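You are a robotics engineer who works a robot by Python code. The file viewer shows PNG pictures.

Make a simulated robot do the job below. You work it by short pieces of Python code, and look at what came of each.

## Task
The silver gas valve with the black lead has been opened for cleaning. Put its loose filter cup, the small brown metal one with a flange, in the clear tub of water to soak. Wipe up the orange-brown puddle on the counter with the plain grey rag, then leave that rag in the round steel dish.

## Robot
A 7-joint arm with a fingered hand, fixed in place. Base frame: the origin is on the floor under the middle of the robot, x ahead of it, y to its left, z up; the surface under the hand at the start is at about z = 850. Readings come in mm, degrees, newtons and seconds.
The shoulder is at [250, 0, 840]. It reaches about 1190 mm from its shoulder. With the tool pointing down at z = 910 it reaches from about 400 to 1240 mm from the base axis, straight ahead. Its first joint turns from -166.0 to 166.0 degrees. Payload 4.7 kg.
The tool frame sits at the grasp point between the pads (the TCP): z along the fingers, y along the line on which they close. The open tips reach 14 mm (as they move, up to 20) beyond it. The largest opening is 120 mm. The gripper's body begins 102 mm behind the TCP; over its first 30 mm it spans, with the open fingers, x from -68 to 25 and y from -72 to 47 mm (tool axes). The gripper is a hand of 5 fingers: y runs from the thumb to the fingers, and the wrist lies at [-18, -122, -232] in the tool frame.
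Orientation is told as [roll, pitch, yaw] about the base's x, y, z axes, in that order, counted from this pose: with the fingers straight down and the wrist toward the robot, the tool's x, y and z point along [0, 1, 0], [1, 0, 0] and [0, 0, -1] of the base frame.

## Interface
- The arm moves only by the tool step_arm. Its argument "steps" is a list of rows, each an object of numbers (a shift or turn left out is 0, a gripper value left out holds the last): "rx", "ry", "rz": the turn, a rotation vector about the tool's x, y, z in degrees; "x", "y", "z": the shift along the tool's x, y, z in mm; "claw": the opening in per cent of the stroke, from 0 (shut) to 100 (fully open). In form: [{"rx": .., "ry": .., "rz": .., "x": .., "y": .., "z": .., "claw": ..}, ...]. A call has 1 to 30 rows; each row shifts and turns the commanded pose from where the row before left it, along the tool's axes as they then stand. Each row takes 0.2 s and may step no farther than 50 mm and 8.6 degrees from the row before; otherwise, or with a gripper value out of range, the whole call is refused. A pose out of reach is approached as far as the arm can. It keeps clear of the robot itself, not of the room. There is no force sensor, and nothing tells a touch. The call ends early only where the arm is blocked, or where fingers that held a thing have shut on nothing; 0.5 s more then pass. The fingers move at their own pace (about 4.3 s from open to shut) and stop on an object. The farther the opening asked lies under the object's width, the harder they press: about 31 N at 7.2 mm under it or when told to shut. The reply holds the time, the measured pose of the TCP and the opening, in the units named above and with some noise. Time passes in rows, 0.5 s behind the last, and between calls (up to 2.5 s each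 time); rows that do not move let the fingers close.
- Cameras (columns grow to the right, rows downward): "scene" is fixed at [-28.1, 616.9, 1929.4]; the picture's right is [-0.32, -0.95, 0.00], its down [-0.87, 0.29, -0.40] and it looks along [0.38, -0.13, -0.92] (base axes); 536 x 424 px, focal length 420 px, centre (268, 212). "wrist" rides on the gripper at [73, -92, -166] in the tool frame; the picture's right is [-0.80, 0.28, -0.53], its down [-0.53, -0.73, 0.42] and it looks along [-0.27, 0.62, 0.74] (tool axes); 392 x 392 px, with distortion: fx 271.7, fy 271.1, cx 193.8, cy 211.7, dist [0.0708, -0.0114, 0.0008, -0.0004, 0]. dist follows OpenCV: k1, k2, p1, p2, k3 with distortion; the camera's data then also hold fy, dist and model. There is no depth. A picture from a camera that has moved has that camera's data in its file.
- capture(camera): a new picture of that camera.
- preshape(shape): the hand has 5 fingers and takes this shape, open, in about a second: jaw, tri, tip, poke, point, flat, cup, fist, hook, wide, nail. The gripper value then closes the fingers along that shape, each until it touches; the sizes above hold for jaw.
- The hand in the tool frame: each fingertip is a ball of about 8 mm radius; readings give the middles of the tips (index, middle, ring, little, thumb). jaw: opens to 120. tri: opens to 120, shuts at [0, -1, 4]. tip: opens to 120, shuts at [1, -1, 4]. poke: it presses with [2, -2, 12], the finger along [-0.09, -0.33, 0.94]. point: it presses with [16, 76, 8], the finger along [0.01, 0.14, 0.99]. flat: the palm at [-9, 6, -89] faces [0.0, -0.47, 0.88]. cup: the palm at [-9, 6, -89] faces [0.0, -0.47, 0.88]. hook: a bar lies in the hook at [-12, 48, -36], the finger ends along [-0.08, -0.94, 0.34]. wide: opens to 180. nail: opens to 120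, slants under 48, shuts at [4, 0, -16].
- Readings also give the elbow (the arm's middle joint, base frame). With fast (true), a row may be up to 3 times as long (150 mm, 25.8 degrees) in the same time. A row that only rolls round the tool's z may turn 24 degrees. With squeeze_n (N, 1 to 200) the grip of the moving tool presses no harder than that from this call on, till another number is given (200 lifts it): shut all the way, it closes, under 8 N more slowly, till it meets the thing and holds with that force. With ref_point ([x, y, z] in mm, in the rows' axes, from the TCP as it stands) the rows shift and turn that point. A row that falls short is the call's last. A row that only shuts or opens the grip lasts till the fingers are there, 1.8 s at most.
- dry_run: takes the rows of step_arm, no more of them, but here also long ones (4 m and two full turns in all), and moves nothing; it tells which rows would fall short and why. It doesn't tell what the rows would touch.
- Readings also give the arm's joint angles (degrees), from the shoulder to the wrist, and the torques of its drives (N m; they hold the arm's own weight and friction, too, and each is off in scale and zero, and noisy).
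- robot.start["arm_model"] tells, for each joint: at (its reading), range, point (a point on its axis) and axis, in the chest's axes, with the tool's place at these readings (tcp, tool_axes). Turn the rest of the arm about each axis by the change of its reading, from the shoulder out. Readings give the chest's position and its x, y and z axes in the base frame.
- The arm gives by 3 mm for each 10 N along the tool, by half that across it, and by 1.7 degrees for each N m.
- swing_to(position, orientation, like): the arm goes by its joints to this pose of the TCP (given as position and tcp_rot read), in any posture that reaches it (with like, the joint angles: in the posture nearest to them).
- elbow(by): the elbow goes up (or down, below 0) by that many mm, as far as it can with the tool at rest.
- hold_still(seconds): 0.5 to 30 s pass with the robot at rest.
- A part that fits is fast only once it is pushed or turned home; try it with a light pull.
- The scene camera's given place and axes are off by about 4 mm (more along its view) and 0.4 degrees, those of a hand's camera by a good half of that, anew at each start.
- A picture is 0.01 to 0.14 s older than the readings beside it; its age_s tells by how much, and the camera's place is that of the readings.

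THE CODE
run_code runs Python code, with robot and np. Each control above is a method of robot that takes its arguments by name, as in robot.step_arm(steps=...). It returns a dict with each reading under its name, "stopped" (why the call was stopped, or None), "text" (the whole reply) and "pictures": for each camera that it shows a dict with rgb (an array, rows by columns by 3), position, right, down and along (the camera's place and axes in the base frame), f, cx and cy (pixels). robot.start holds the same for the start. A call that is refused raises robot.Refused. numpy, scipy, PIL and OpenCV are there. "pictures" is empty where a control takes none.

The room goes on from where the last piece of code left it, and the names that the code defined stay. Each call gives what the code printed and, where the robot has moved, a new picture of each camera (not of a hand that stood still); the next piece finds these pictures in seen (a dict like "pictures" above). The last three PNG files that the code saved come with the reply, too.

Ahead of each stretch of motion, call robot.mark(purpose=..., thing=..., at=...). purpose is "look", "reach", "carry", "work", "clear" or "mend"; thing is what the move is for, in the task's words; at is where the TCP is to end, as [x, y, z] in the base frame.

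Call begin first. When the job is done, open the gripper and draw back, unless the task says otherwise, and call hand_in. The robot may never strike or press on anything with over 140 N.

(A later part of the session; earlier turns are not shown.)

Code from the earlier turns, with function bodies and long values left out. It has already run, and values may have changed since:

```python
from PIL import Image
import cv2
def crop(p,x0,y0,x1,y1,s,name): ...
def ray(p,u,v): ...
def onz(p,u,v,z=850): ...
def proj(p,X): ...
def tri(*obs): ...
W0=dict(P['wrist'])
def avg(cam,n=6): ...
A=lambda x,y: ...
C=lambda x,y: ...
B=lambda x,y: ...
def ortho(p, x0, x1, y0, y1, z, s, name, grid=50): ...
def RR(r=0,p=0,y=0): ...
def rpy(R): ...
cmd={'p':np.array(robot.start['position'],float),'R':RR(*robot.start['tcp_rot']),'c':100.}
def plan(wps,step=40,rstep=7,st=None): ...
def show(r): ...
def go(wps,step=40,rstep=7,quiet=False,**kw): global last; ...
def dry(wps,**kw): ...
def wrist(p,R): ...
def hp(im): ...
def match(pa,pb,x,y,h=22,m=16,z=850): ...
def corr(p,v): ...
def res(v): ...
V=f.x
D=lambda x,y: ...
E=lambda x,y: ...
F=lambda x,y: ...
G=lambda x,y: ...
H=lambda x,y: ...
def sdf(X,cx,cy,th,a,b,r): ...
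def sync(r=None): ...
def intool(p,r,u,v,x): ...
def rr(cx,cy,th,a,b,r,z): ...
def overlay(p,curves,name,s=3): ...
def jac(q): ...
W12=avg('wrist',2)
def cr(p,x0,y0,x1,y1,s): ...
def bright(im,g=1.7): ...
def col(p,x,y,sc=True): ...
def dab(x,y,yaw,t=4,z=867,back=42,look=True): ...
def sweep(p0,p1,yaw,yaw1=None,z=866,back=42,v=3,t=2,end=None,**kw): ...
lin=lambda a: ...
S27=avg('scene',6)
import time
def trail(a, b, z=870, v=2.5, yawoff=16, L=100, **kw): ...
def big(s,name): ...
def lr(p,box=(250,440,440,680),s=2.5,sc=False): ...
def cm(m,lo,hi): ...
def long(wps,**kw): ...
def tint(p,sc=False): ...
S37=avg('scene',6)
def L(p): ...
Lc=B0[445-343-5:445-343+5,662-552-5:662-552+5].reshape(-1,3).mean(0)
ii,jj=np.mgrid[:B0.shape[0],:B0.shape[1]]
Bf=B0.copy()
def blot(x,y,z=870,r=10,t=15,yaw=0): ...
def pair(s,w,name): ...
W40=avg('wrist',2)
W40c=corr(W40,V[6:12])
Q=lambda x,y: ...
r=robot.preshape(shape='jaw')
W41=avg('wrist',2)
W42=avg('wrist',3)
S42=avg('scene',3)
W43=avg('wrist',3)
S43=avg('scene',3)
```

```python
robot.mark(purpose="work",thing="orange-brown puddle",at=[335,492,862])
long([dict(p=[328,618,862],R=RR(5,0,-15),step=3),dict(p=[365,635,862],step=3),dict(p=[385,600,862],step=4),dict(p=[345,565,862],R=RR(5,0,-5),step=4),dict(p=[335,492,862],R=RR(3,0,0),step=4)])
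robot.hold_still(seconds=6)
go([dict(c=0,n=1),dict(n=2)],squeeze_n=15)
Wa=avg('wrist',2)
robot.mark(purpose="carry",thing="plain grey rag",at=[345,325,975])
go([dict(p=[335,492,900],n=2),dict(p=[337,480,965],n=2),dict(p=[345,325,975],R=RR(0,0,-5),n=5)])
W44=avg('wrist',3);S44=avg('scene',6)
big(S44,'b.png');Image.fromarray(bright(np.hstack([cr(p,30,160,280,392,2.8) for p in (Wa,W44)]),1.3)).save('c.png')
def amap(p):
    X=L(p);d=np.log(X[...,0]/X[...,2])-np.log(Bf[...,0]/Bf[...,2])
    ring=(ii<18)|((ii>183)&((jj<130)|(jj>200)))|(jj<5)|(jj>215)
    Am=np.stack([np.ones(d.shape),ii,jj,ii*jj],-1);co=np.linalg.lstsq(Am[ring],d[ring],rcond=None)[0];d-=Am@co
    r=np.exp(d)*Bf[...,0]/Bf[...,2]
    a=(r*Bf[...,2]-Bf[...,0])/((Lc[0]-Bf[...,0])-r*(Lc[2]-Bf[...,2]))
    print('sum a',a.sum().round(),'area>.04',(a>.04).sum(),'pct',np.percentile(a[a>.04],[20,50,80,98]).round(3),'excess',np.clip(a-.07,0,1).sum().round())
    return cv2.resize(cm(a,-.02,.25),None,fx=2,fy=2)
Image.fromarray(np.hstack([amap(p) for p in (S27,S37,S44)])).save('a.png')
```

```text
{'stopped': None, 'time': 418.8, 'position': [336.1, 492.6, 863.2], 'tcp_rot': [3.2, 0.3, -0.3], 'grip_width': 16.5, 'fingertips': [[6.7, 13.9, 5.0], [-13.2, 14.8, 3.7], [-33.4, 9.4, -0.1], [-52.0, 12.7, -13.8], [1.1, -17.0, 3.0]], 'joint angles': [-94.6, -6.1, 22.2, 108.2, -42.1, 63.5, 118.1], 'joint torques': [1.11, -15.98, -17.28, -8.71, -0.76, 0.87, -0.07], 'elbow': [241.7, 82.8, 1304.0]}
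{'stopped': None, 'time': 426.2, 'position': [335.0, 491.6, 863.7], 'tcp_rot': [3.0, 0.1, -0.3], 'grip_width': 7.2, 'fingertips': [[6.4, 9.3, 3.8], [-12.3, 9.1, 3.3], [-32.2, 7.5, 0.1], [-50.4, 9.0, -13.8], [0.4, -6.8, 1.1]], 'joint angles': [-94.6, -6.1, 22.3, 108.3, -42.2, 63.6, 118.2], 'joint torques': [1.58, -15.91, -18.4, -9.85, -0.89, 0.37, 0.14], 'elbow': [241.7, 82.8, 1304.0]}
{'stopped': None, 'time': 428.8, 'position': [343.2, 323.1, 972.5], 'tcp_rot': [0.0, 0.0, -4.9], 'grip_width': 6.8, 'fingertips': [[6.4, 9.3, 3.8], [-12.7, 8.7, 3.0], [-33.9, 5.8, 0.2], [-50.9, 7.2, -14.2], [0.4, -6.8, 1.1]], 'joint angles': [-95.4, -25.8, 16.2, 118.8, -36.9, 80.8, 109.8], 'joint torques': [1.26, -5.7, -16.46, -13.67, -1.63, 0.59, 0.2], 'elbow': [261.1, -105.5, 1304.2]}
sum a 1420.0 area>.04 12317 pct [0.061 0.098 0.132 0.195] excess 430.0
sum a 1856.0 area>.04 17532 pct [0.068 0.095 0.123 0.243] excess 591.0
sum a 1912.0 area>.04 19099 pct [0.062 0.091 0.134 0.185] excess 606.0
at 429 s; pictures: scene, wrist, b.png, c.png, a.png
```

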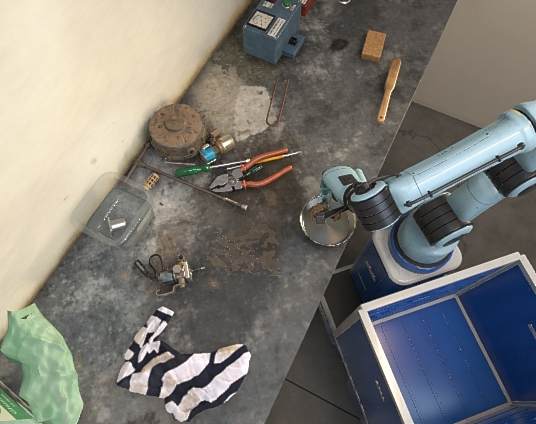

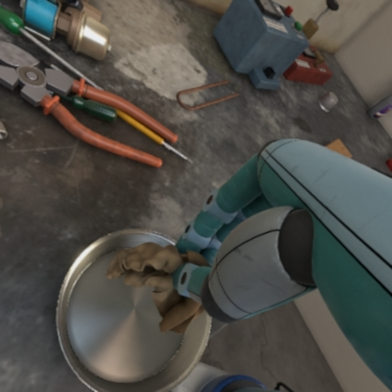

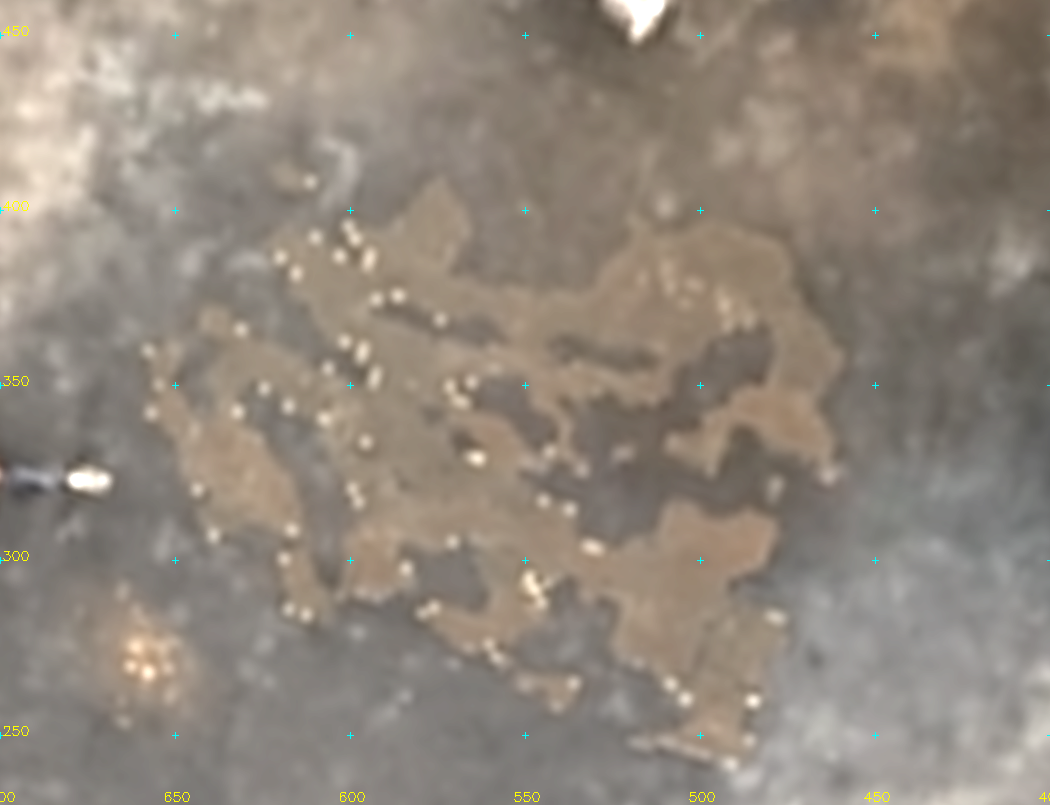

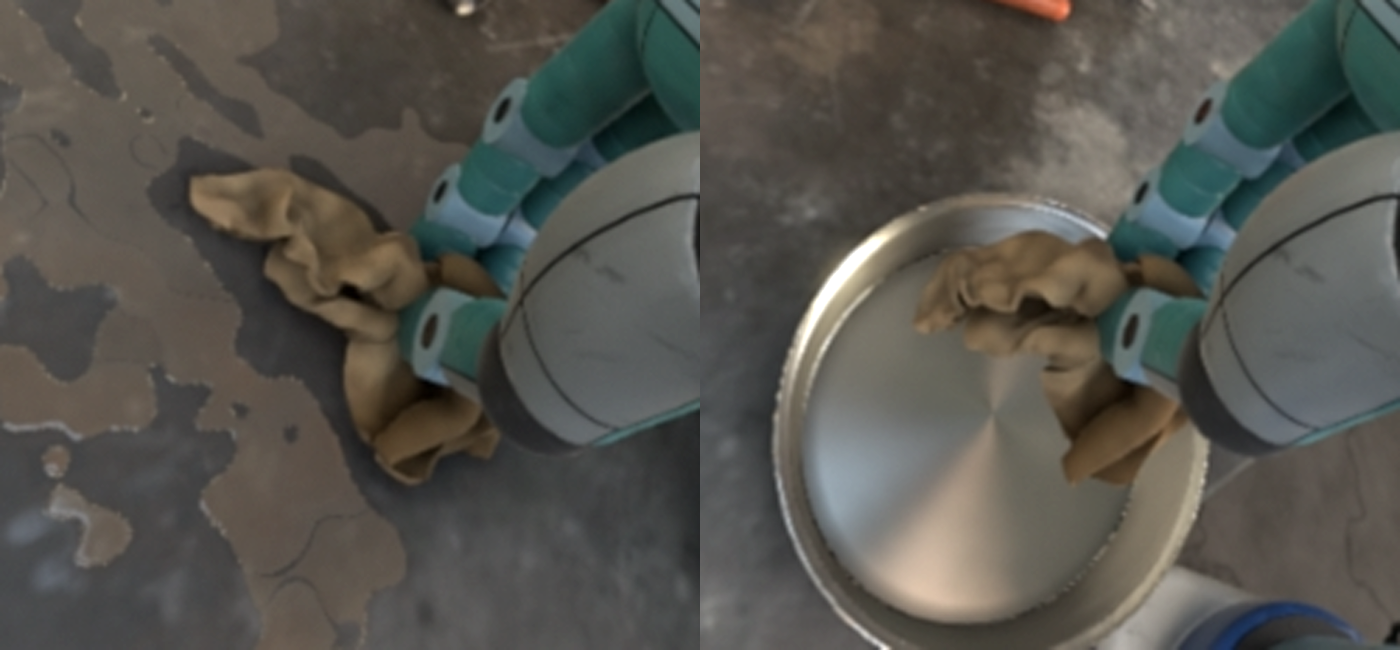

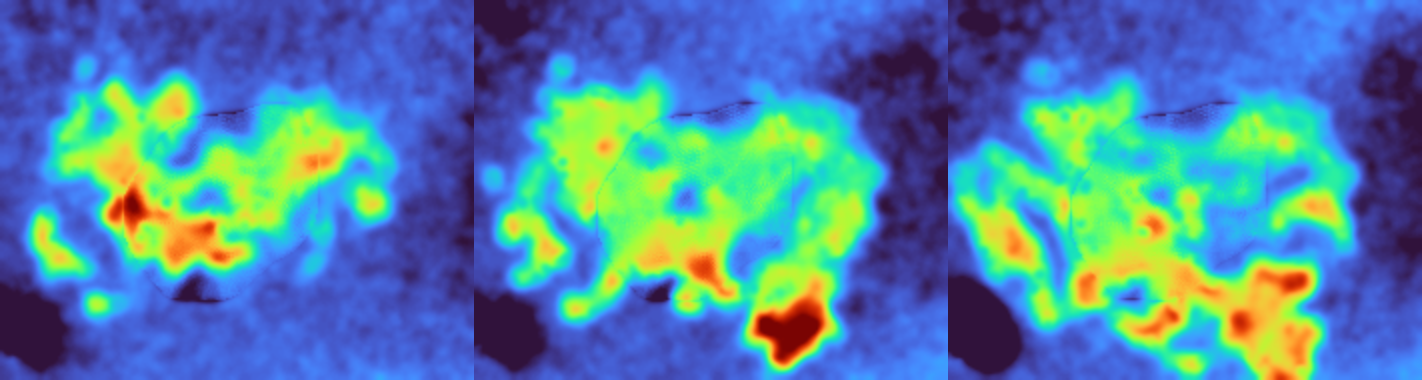

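```python
robot.mark(purpose="work",thing="plain grey rag",at=[343,323,972])
fr=[W44]
r=robot.step_arm(steps=[dict(claw=0)],squeeze_n=200);show(r);fr.append(avg('wrist',2))
robot.hold_still(seconds=1);fr.append(avg('wrist',2))
r=robot.hold_still(seconds=8);show(r);fr.append(avg('wrist',3))
T=[bright(cr(p,50,220,230,392,3.2),1.5) for p in fr]
Image.fromarray(np.vstack([np.hstack(T[:2]),np.hstack(T[2:])])).save('a.png')
Image.fromarray(np.vstack([bright(cr(W0,0,295,70,375,8),1.3),bright(cr(W12,0,310,70,390,8),1.3)]).transpose(0,1,2)).save('b.png')
```

```text
{'stopped': None, 'time': 429.5, 'position': [343.2, 323.2, 972.5], 'tcp_rot': [-0.1, 0.0, -5.0], 'grip_width': 1.7, 'fingertips': [[7.2, 10.3, 4.8], [-12.7, 8.7, 3.0], [-33.2, 5.4, -0.7], [-50.5, 6.7, -14.4], [-2.3, -4.2, 0.6]], 'joint angles': [-95.3, -25.7, 16.2, 118.7, -36.8, 80.8, 109.6], 'joint torques': [1.49, -5.71, -16.0, -13.37, -1.62, 0.47, 0.17], 'elbow': [261.1, -105.5, 1304.2]}
{'stopped': None, 'time': 438.6, 'position': [343.2, 323.2, 972.5], 'tcp_rot': [-0.1, 0.0, -5.0], 'grip_width': 0.0, 'fingertips': [[6.4, 8.9, 6.0], [-14.9, 9.2, 5.0], [-33.0, 1.1, 0.4], [-50.8, 4.7, -13.9], [-5.2, -3.1, 1.1]], 'joint angles': [-95.3, -25.7, 16.2, 118.7, -36.8, 80.8, 109.6], 'joint torques': [1.38, -6.25, -16.1, -13.21, -1.68, 0.5, 0.1], 'elbow': [261.1, -105.5, 1304.2]}
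at 439 s; pictures: scene, wrist, a.png, b.png
```

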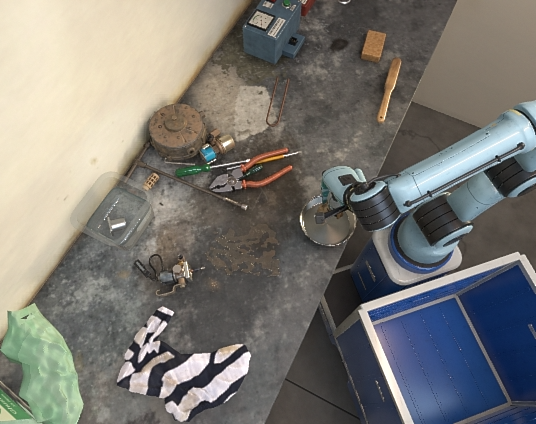

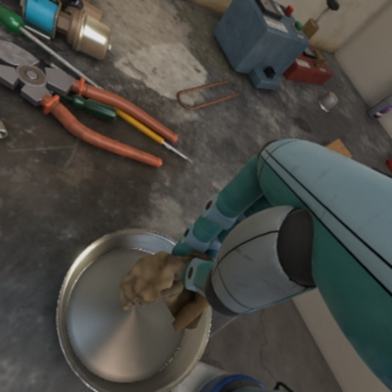

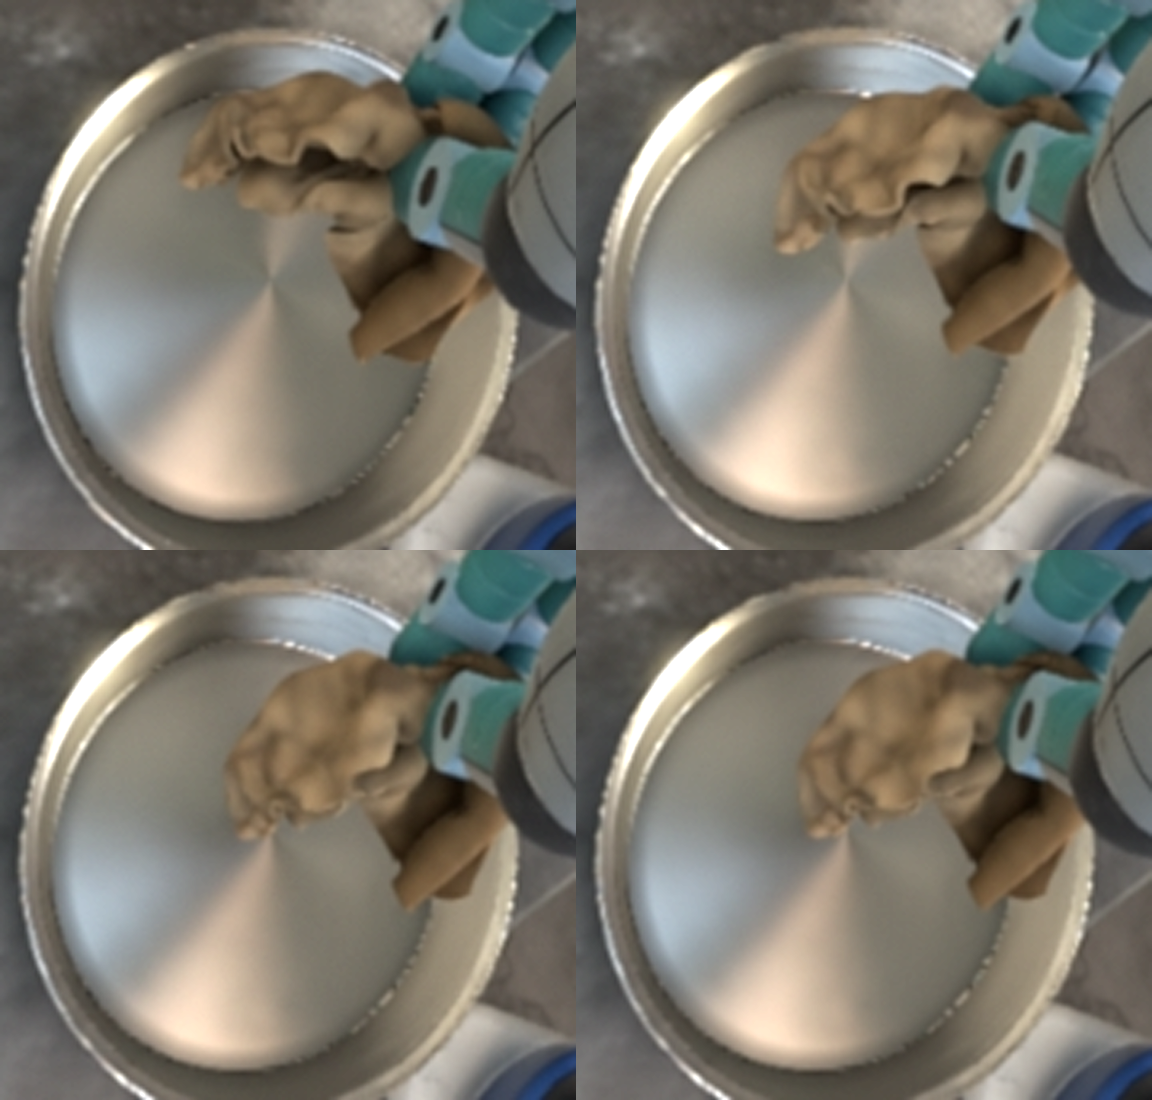

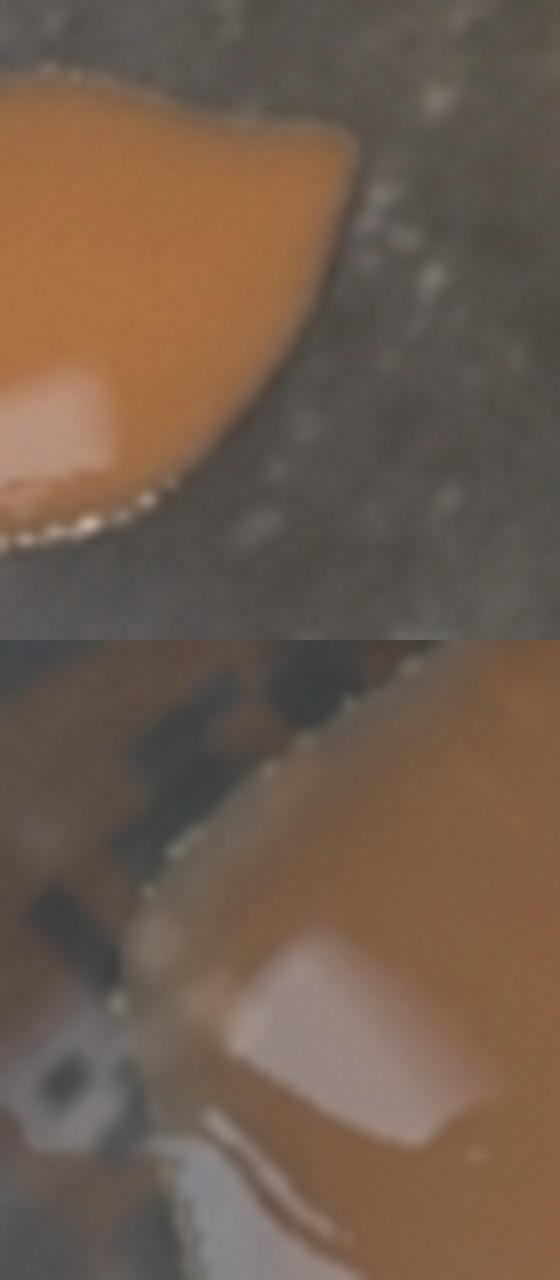

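```python
S45=avg('scene',6);big(S45,'b.png');Image.fromarray(np.hstack([amap(p) for p in (S44,S45)])).save('a.png')
W45c=corr(fr[-1],V[6:12]);last=r
for q in [(125,308),(122,290),(150,255),(175,330),(205,305)]:
    print(q,[(onz(W45c,*q,972.5-h)-last['position']).round() for h in (10,30,50)])
crop(S45,295,170,385,255,9,'c.png')
```

```text
sum a 1912.0 area>.04 19099 pct [0.062 0.091 0.134 0.185] excess 606.0
sum a 1894.0 area>.04 18944 pct [0.062 0.091 0.134 0.185] excess 599.0
(125, 308) [array([-38.,  33., -10.]), array([-33.,  28., -30.]), array([-28.,  22., -50.])]
(122, 290) [array([-29.,  39., -10.]), array([-22.,  34., -30.]), array([-16.,  30., -50.])]
(150, 255) [array([  2.,  29., -10.]), array([ 12.,  23., -30.]), array([ 22.,  18., -50.])]
(175, 330) [array([-40.,  -5., -10.]), array([-35., -14., -30.]), array([-29., -24., -50.])]
(205, 305) [array([-16., -24., -10.]), array([ -8., -36., -30.]), array([ -0., -48., -50.])]
at 439 s; pictures: b.png, a.png, c.png
```

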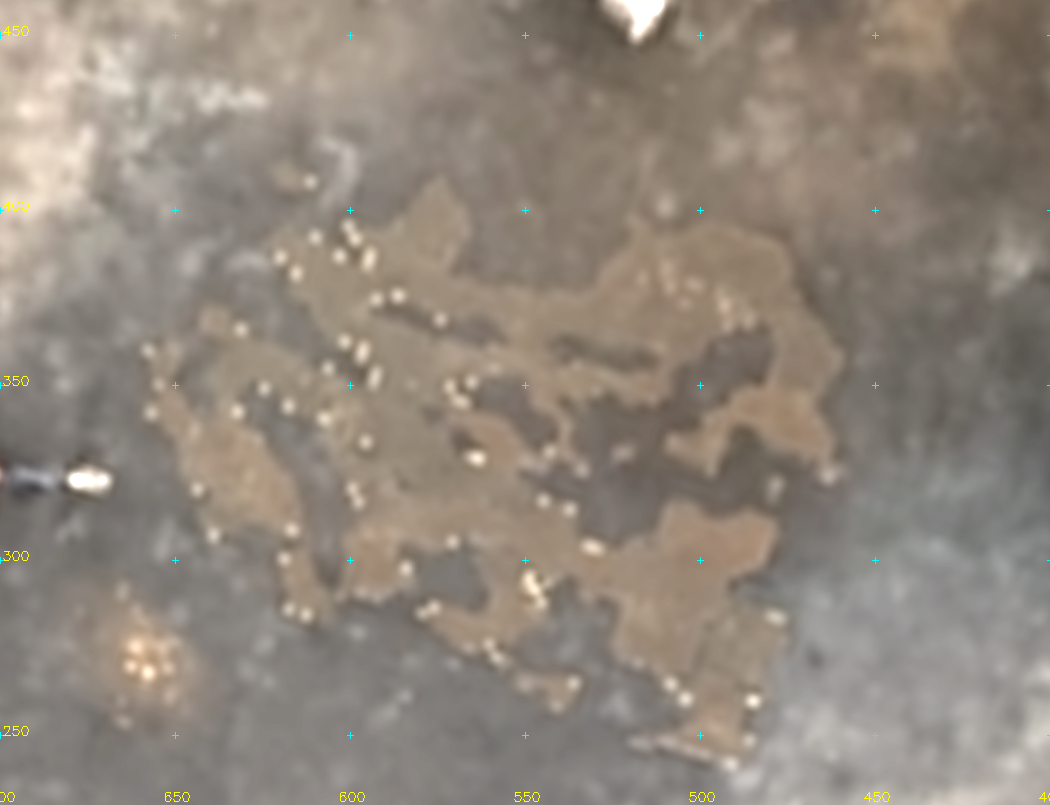

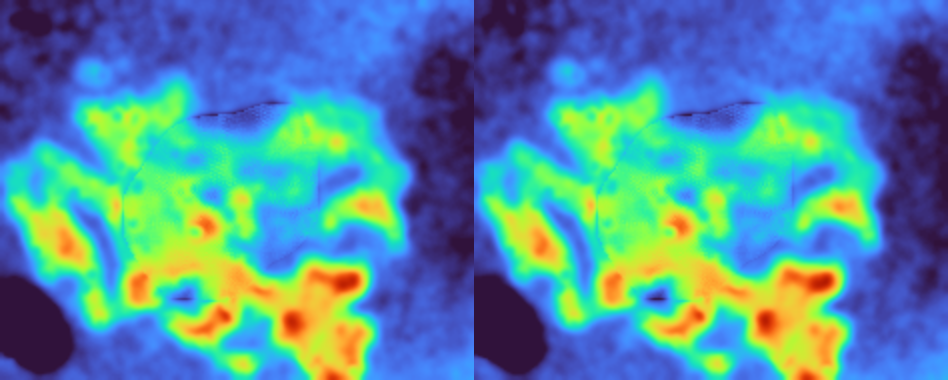

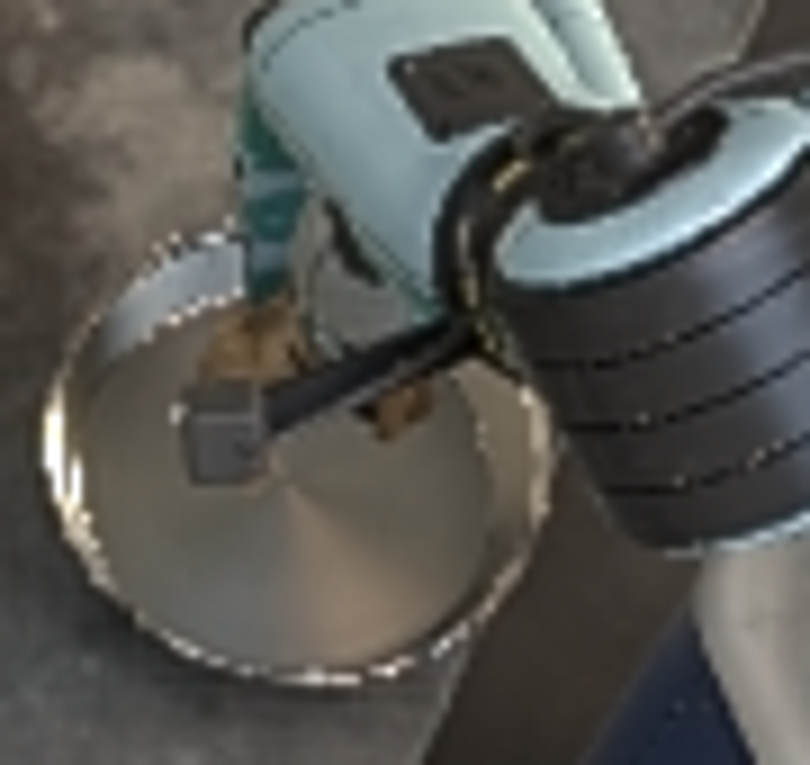

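```python
def blot2(x,y,z=864,t=15,yaw=0,h=925,**kw):
    robot.mark(purpose="work",thing="orange-brown puddle",at=[x,y,z])
    go([dict(p=[x,y,max(h,cmd['p'][2]-15)],R=RR(0,0,yaw)),dict(p=[x,y,885],n=2),dict(p=[x,y,z],n=3)])
    if kw: go([dict(c=0,n=1)],quiet=True,**kw)
    robot.hold_still(seconds=t)
    a=avg('scene',2),avg('wrist',2)
    go([dict(p=[x,y,h],n=3)],quiet=True)
    return a
sync()
b2=blot2(300,503,squeeze_n=12)
b3=blot2(308,568)
b4=blot2(338,622,yaw=-5)
robot.mark(purpose="carry",thing="plain grey rag",at=[350,330,960])
go([dict(p=[343,520,955],n=3),dict(p=[350,330,960],n=5)])
S46=avg('scene',6);big(S46,'b.png');Image.fromarray(np.hstack([amap(p) for p in (S45,S46)])).save('a.png')
Image.fromarray(bright(np.hstack([ortho(corr(b[1],V[6:12]),220,440,430,680,848,1.8,None) for b in (b2,b3,b4)]))).save('c.png')
```

```text
{'stopped': None, 'time': 441.0, 'position': [303.1, 504.1, 865.6], 'tcp_rot': [0.0, -0.2, -0.3], 'grip_width': 0.0, 'fingertips': [[6.4, 8.9, 6.0], [-14.9, 9.2, 5.0], [-33.0, 1.1, 0.4], [-50.8, 4.7, -13.9], [-3.8, -2.9, 0.8]], 'joint angles': [-98.3, -3.5, 23.0, 103.7, -39.8, 68.8, 117.4], 'joint torques': [2.02, -18.61, -20.77, -12.11, -1.41, 0.59, 0.16], 'elbow': [233.9, 104.8, 1298.7]}
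{'stopped': None, 'time': 459.8, 'position': [308.6, 567.6, 866.4], 'tcp_rot': [0.0, -0.2, -0.3], 'grip_width': 0.0, 'fingertips': [[8.4, 8.4, 6.8], [-14.0, 9.5, 5.9], [-33.0, 1.1, 0.4], [-50.8, 4.7, -13.9], [-2.9, -4.2, 2.0]], 'joint angles': [-96.6, 5.6, 18.6, 97.2, -39.8, 69.2, 115.0], 'joint torques': [1.06, -23.85, -22.34, -10.93, -1.49, 0.57, 0.16], 'elbow': [231.9, 162.0, 1287.0]}
{'stopped': None, 'time': 477.7, 'position': [339.0, 622.1, 866.1], 'tcp_rot': [0.1, 0.0, -5.0], 'grip_width': 0.0, 'fingertips': [[8.4, 8.4, 6.8], [-14.0, 9.5, 5.9], [-33.0, 1.1, 0.4], [-50.8, 4.7, -13.9], [-2.9, -4.2, 2.0]], 'joint angles': [-93.2, 13.3, 17.2, 87.8, -38.7, 72.3, 113.9], 'joint torques': [1.87, -27.25, -23.16, -11.78, -1.31, 0.43, 0.12], 'elbow': [235.9, 214.9, 1264.9]}
{'stopped': None, 'time': 496.0, 'position': [349.9, 330.6, 961.8], 'tcp_rot': [0.2, 0.0, -4.9], 'grip_width': 0.0, 'fingertips': [[8.4, 8.4, 6.8], [-14.0, 9.5, 5.9], [-33.0, 1.1, 0.4], [-50.8, 4.7, -13.9], [-2.9, -4.2, 2.0]], 'joint angles': [-94.2, -25.1, 17.1, 118.9, -37.3, 78.6, 110.0], 'joint torques': [1.2, -6.05, -16.48, -13.59, -1.62, 0.49, 0.08], 'elbow': [256.0, -93.8, 1309.0]}
sum a 1894.0 area>.04 18944 pct [0.062 0.091 0.134 0.185] excess 599.0
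sum a 1815.0 area>.04 18538 pct [0.061 0.088 0.126 0.186] excess 546.0
at 496 s; pictures: scene, wrist, b.png, a.png, c.png
```

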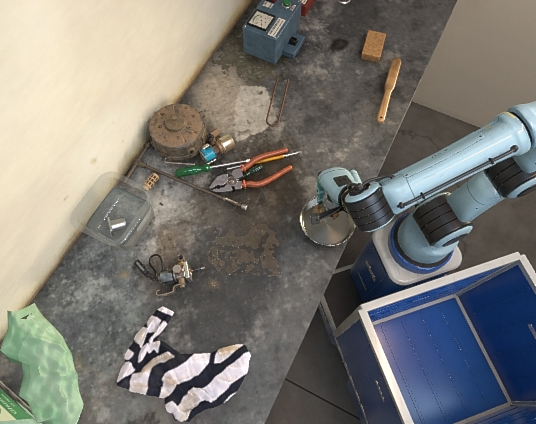

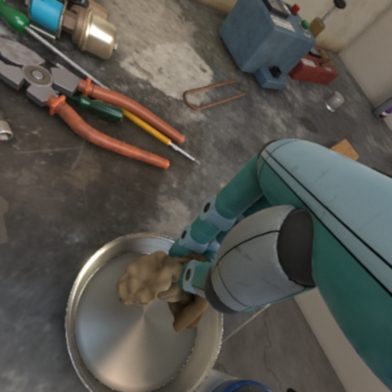

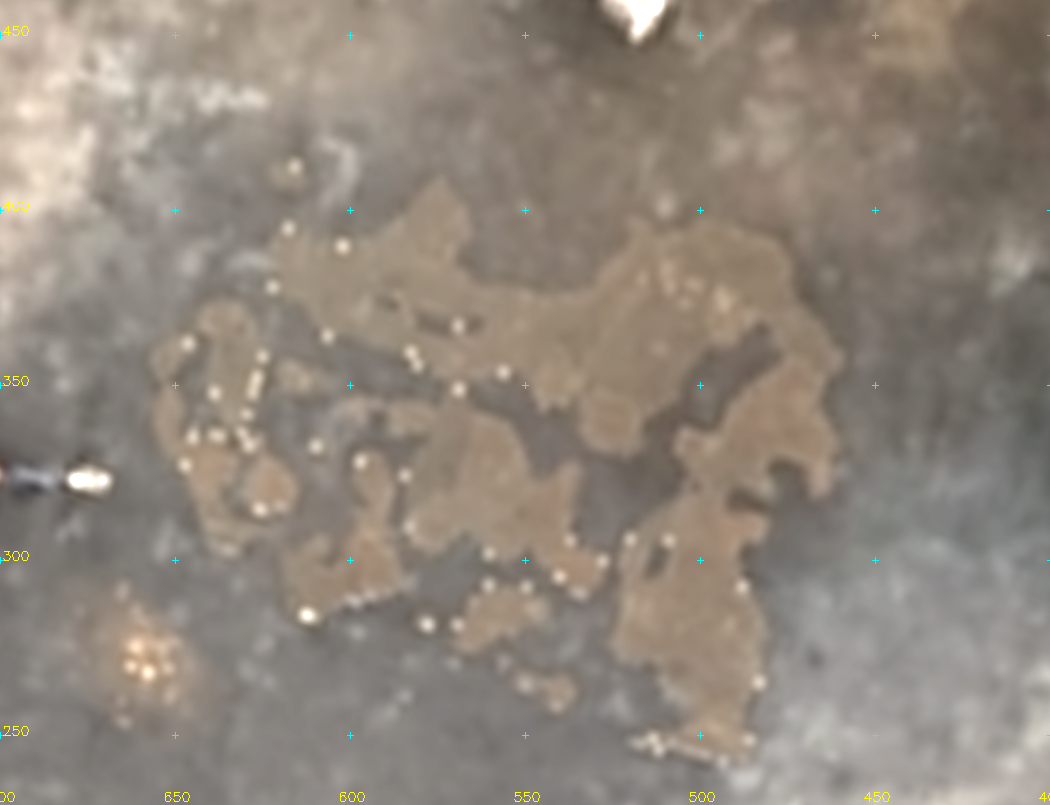

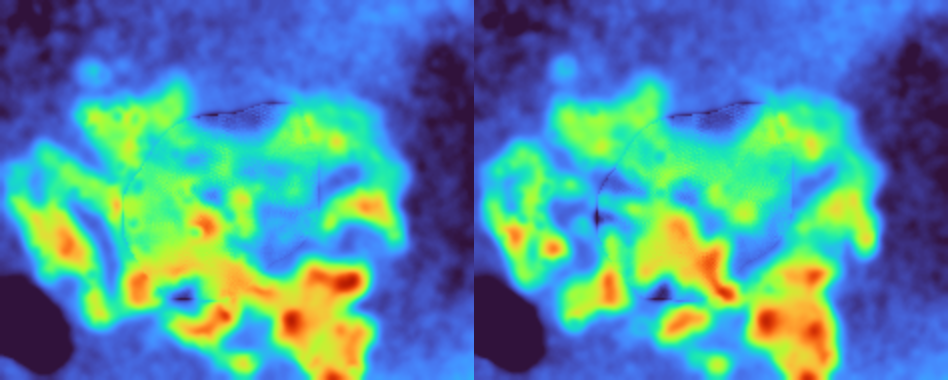

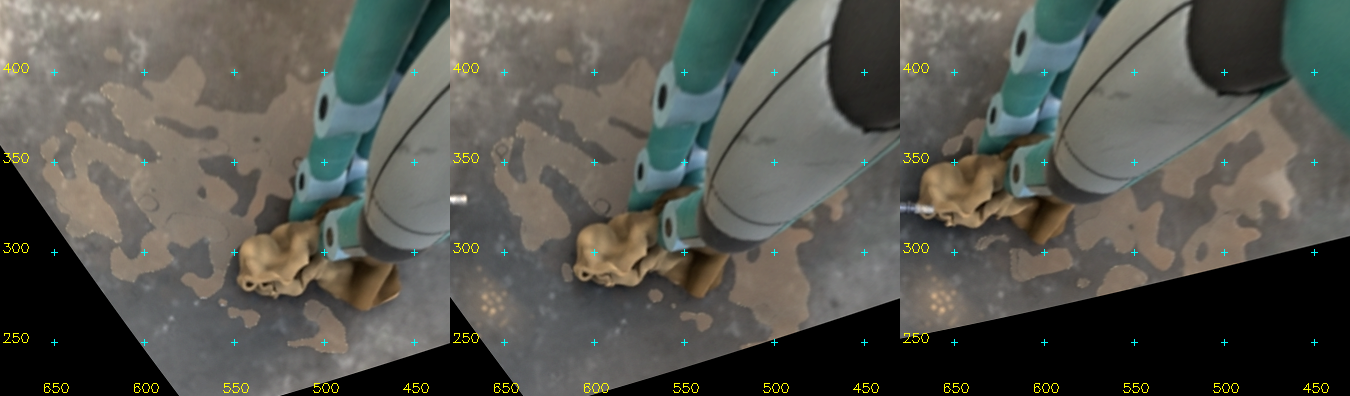

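```python
sync()
robot.mark(purpose="carry",thing="plain grey rag",at=[348,323,884])
go([dict(p=[348,323,910],n=2),dict(p=[348,323,884],n=2)])
robot.mark(purpose="clear",thing="plain grey rag",at=[350,325,1010])
go([dict(c=42,n=1),dict(n=1),dict(p=[348,323,920],n=2),dict(p=[350,325,1010],c=80,n=3)])
W47=avg('wrist',3);S47=avg('scene',4)
Image.fromarray(bright(cr(W47,30,170,280,392,4),1.3)).save('a.png');crop(S47,60,150,380,350,4,'b.png')
```

```text
{'stopped': None, 'time': 497.3, 'position': [348.9, 323.7, 884.2], 'tcp_rot': [0.1, -0.1, -5.1], 'grip_width': 0.0, 'fingertips': [[8.4, 8.4, 6.8], [-14.0, 9.5, 5.9], [-33.0, 1.1, 0.4], [-50.8, 4.7, -13.9], [-2.9, -4.2, 2.0]], 'joint angles': [-94.6, -25.3, 22.4, 124.3, -39.0, 70.6, 117.0], 'joint torques': [1.71, -6.26, -16.39, -12.13, -1.56, 0.63, 0.17], 'elbow': [256.4, -71.5, 1305.7]}
{'stopped': None, 'time': 500.1, 'position': [351.2, 326.8, 1010.1], 'tcp_rot': [0.1, 0.0, -5.1], 'grip_width': 97.9, 'fingertips': [[6.6, 56.4, 5.2], [-13.3, 56.3, 5.2], [-32.4, 57.3, 0.1], [-50.8, 58.0, -18.6], [0.3, -57.8, 4.4]], 'joint angles': [-93.9, -25.5, 14.6, 115.2, -36.7, 83.9, 105.6], 'joint torques': [1.79, -5.81, -16.1, -14.22, -1.78, 0.52, 0.18], 'elbow': [257.6, -112.4, 1308.5]}
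at 500 s; pictures: scene, wrist, a.png, b.png
```

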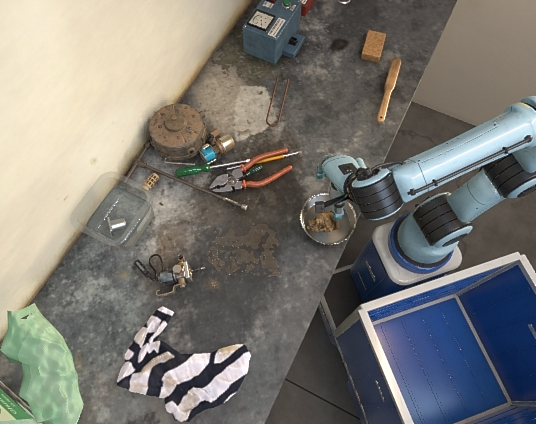

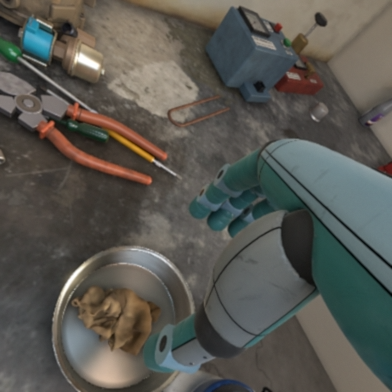

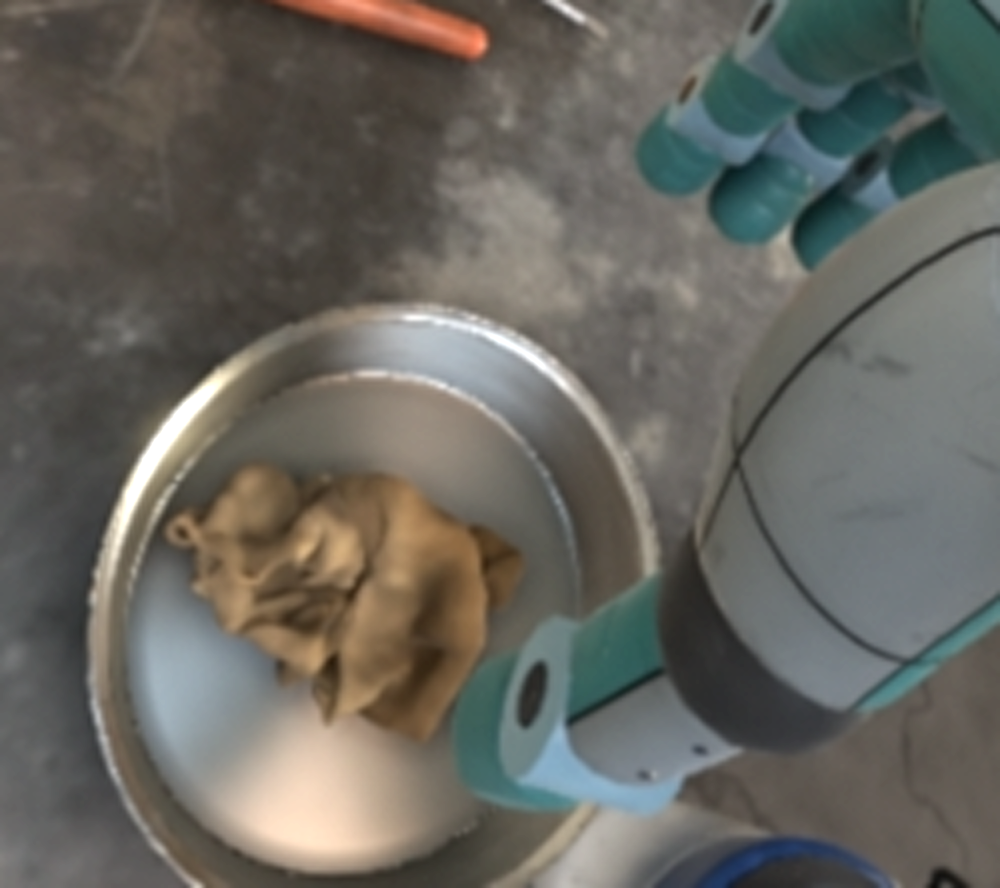

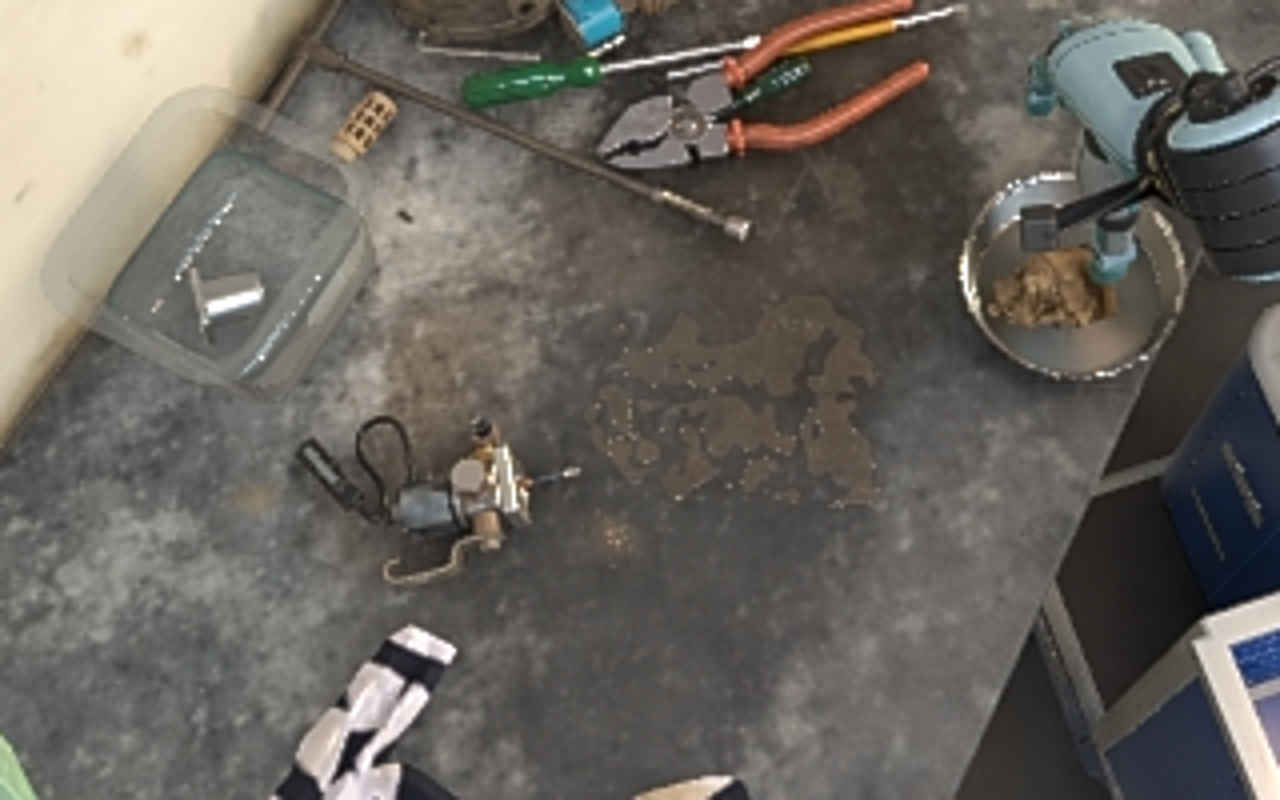

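```python
t0=time.time()
for i in range(4): robot.hold_still(seconds=30)
print(time.time()-t0)
S48=avg('scene',6);big(S48,'b.png');Image.fromarray(np.hstack([amap(p) for p in (S47,S48)])).save('a.png')
```

```text
42.74573564529419
sum a 1689.0 area>.04 17856 pct [0.061 0.085 0.123 0.182] excess 487.0
sum a 1650.0 area>.04 17539 pct [0.061 0.085 0.123 0.179] excess 474.0
at 620 s; pictures: scene, wrist, b.png, a.png
```

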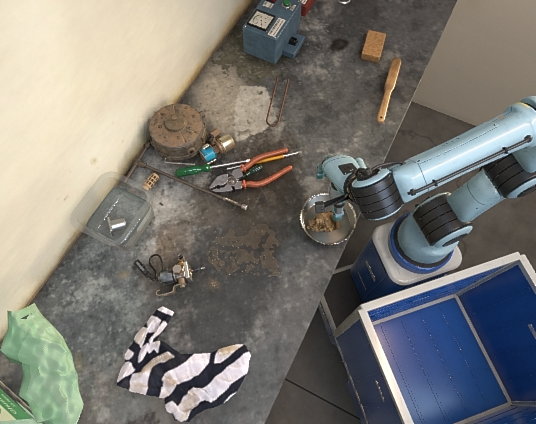

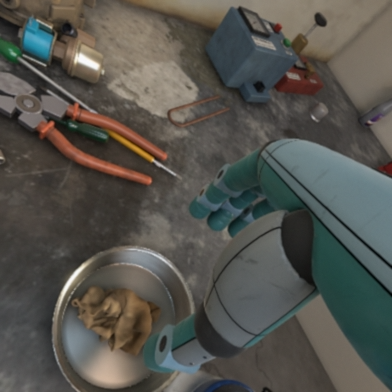

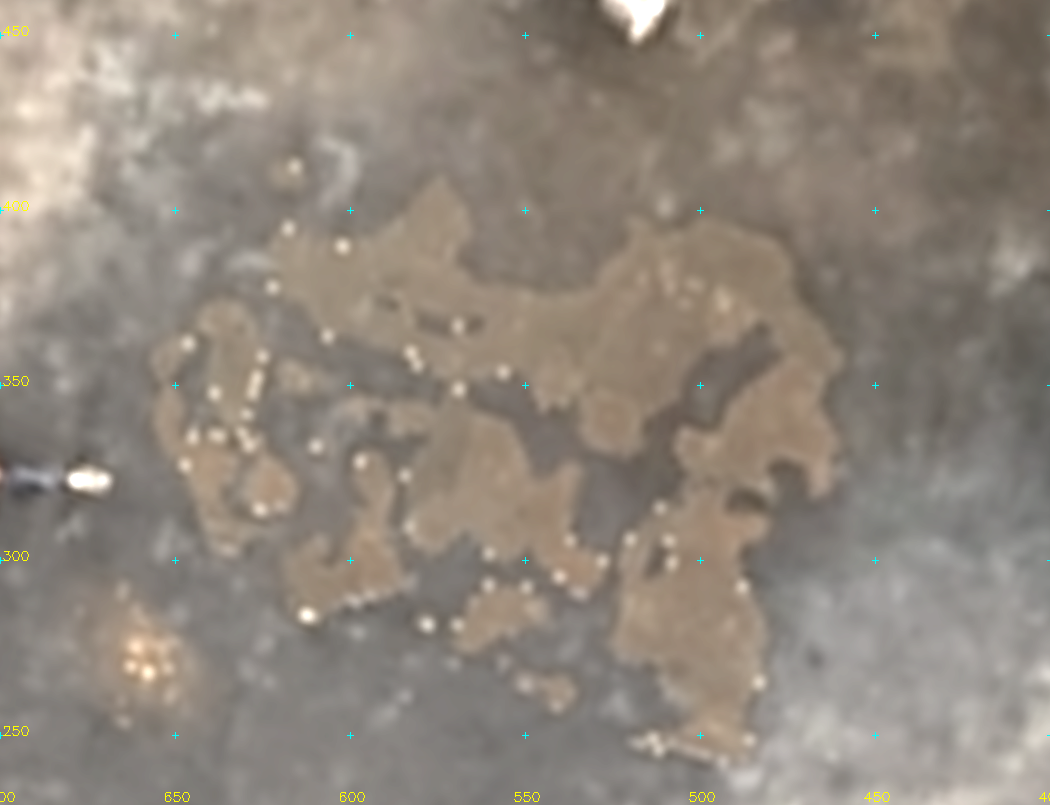

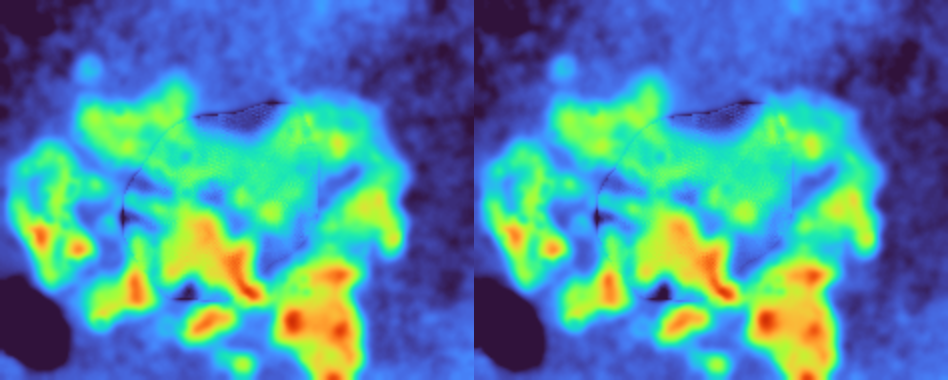

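Request:
hand_in()

```text
Handed in.
```

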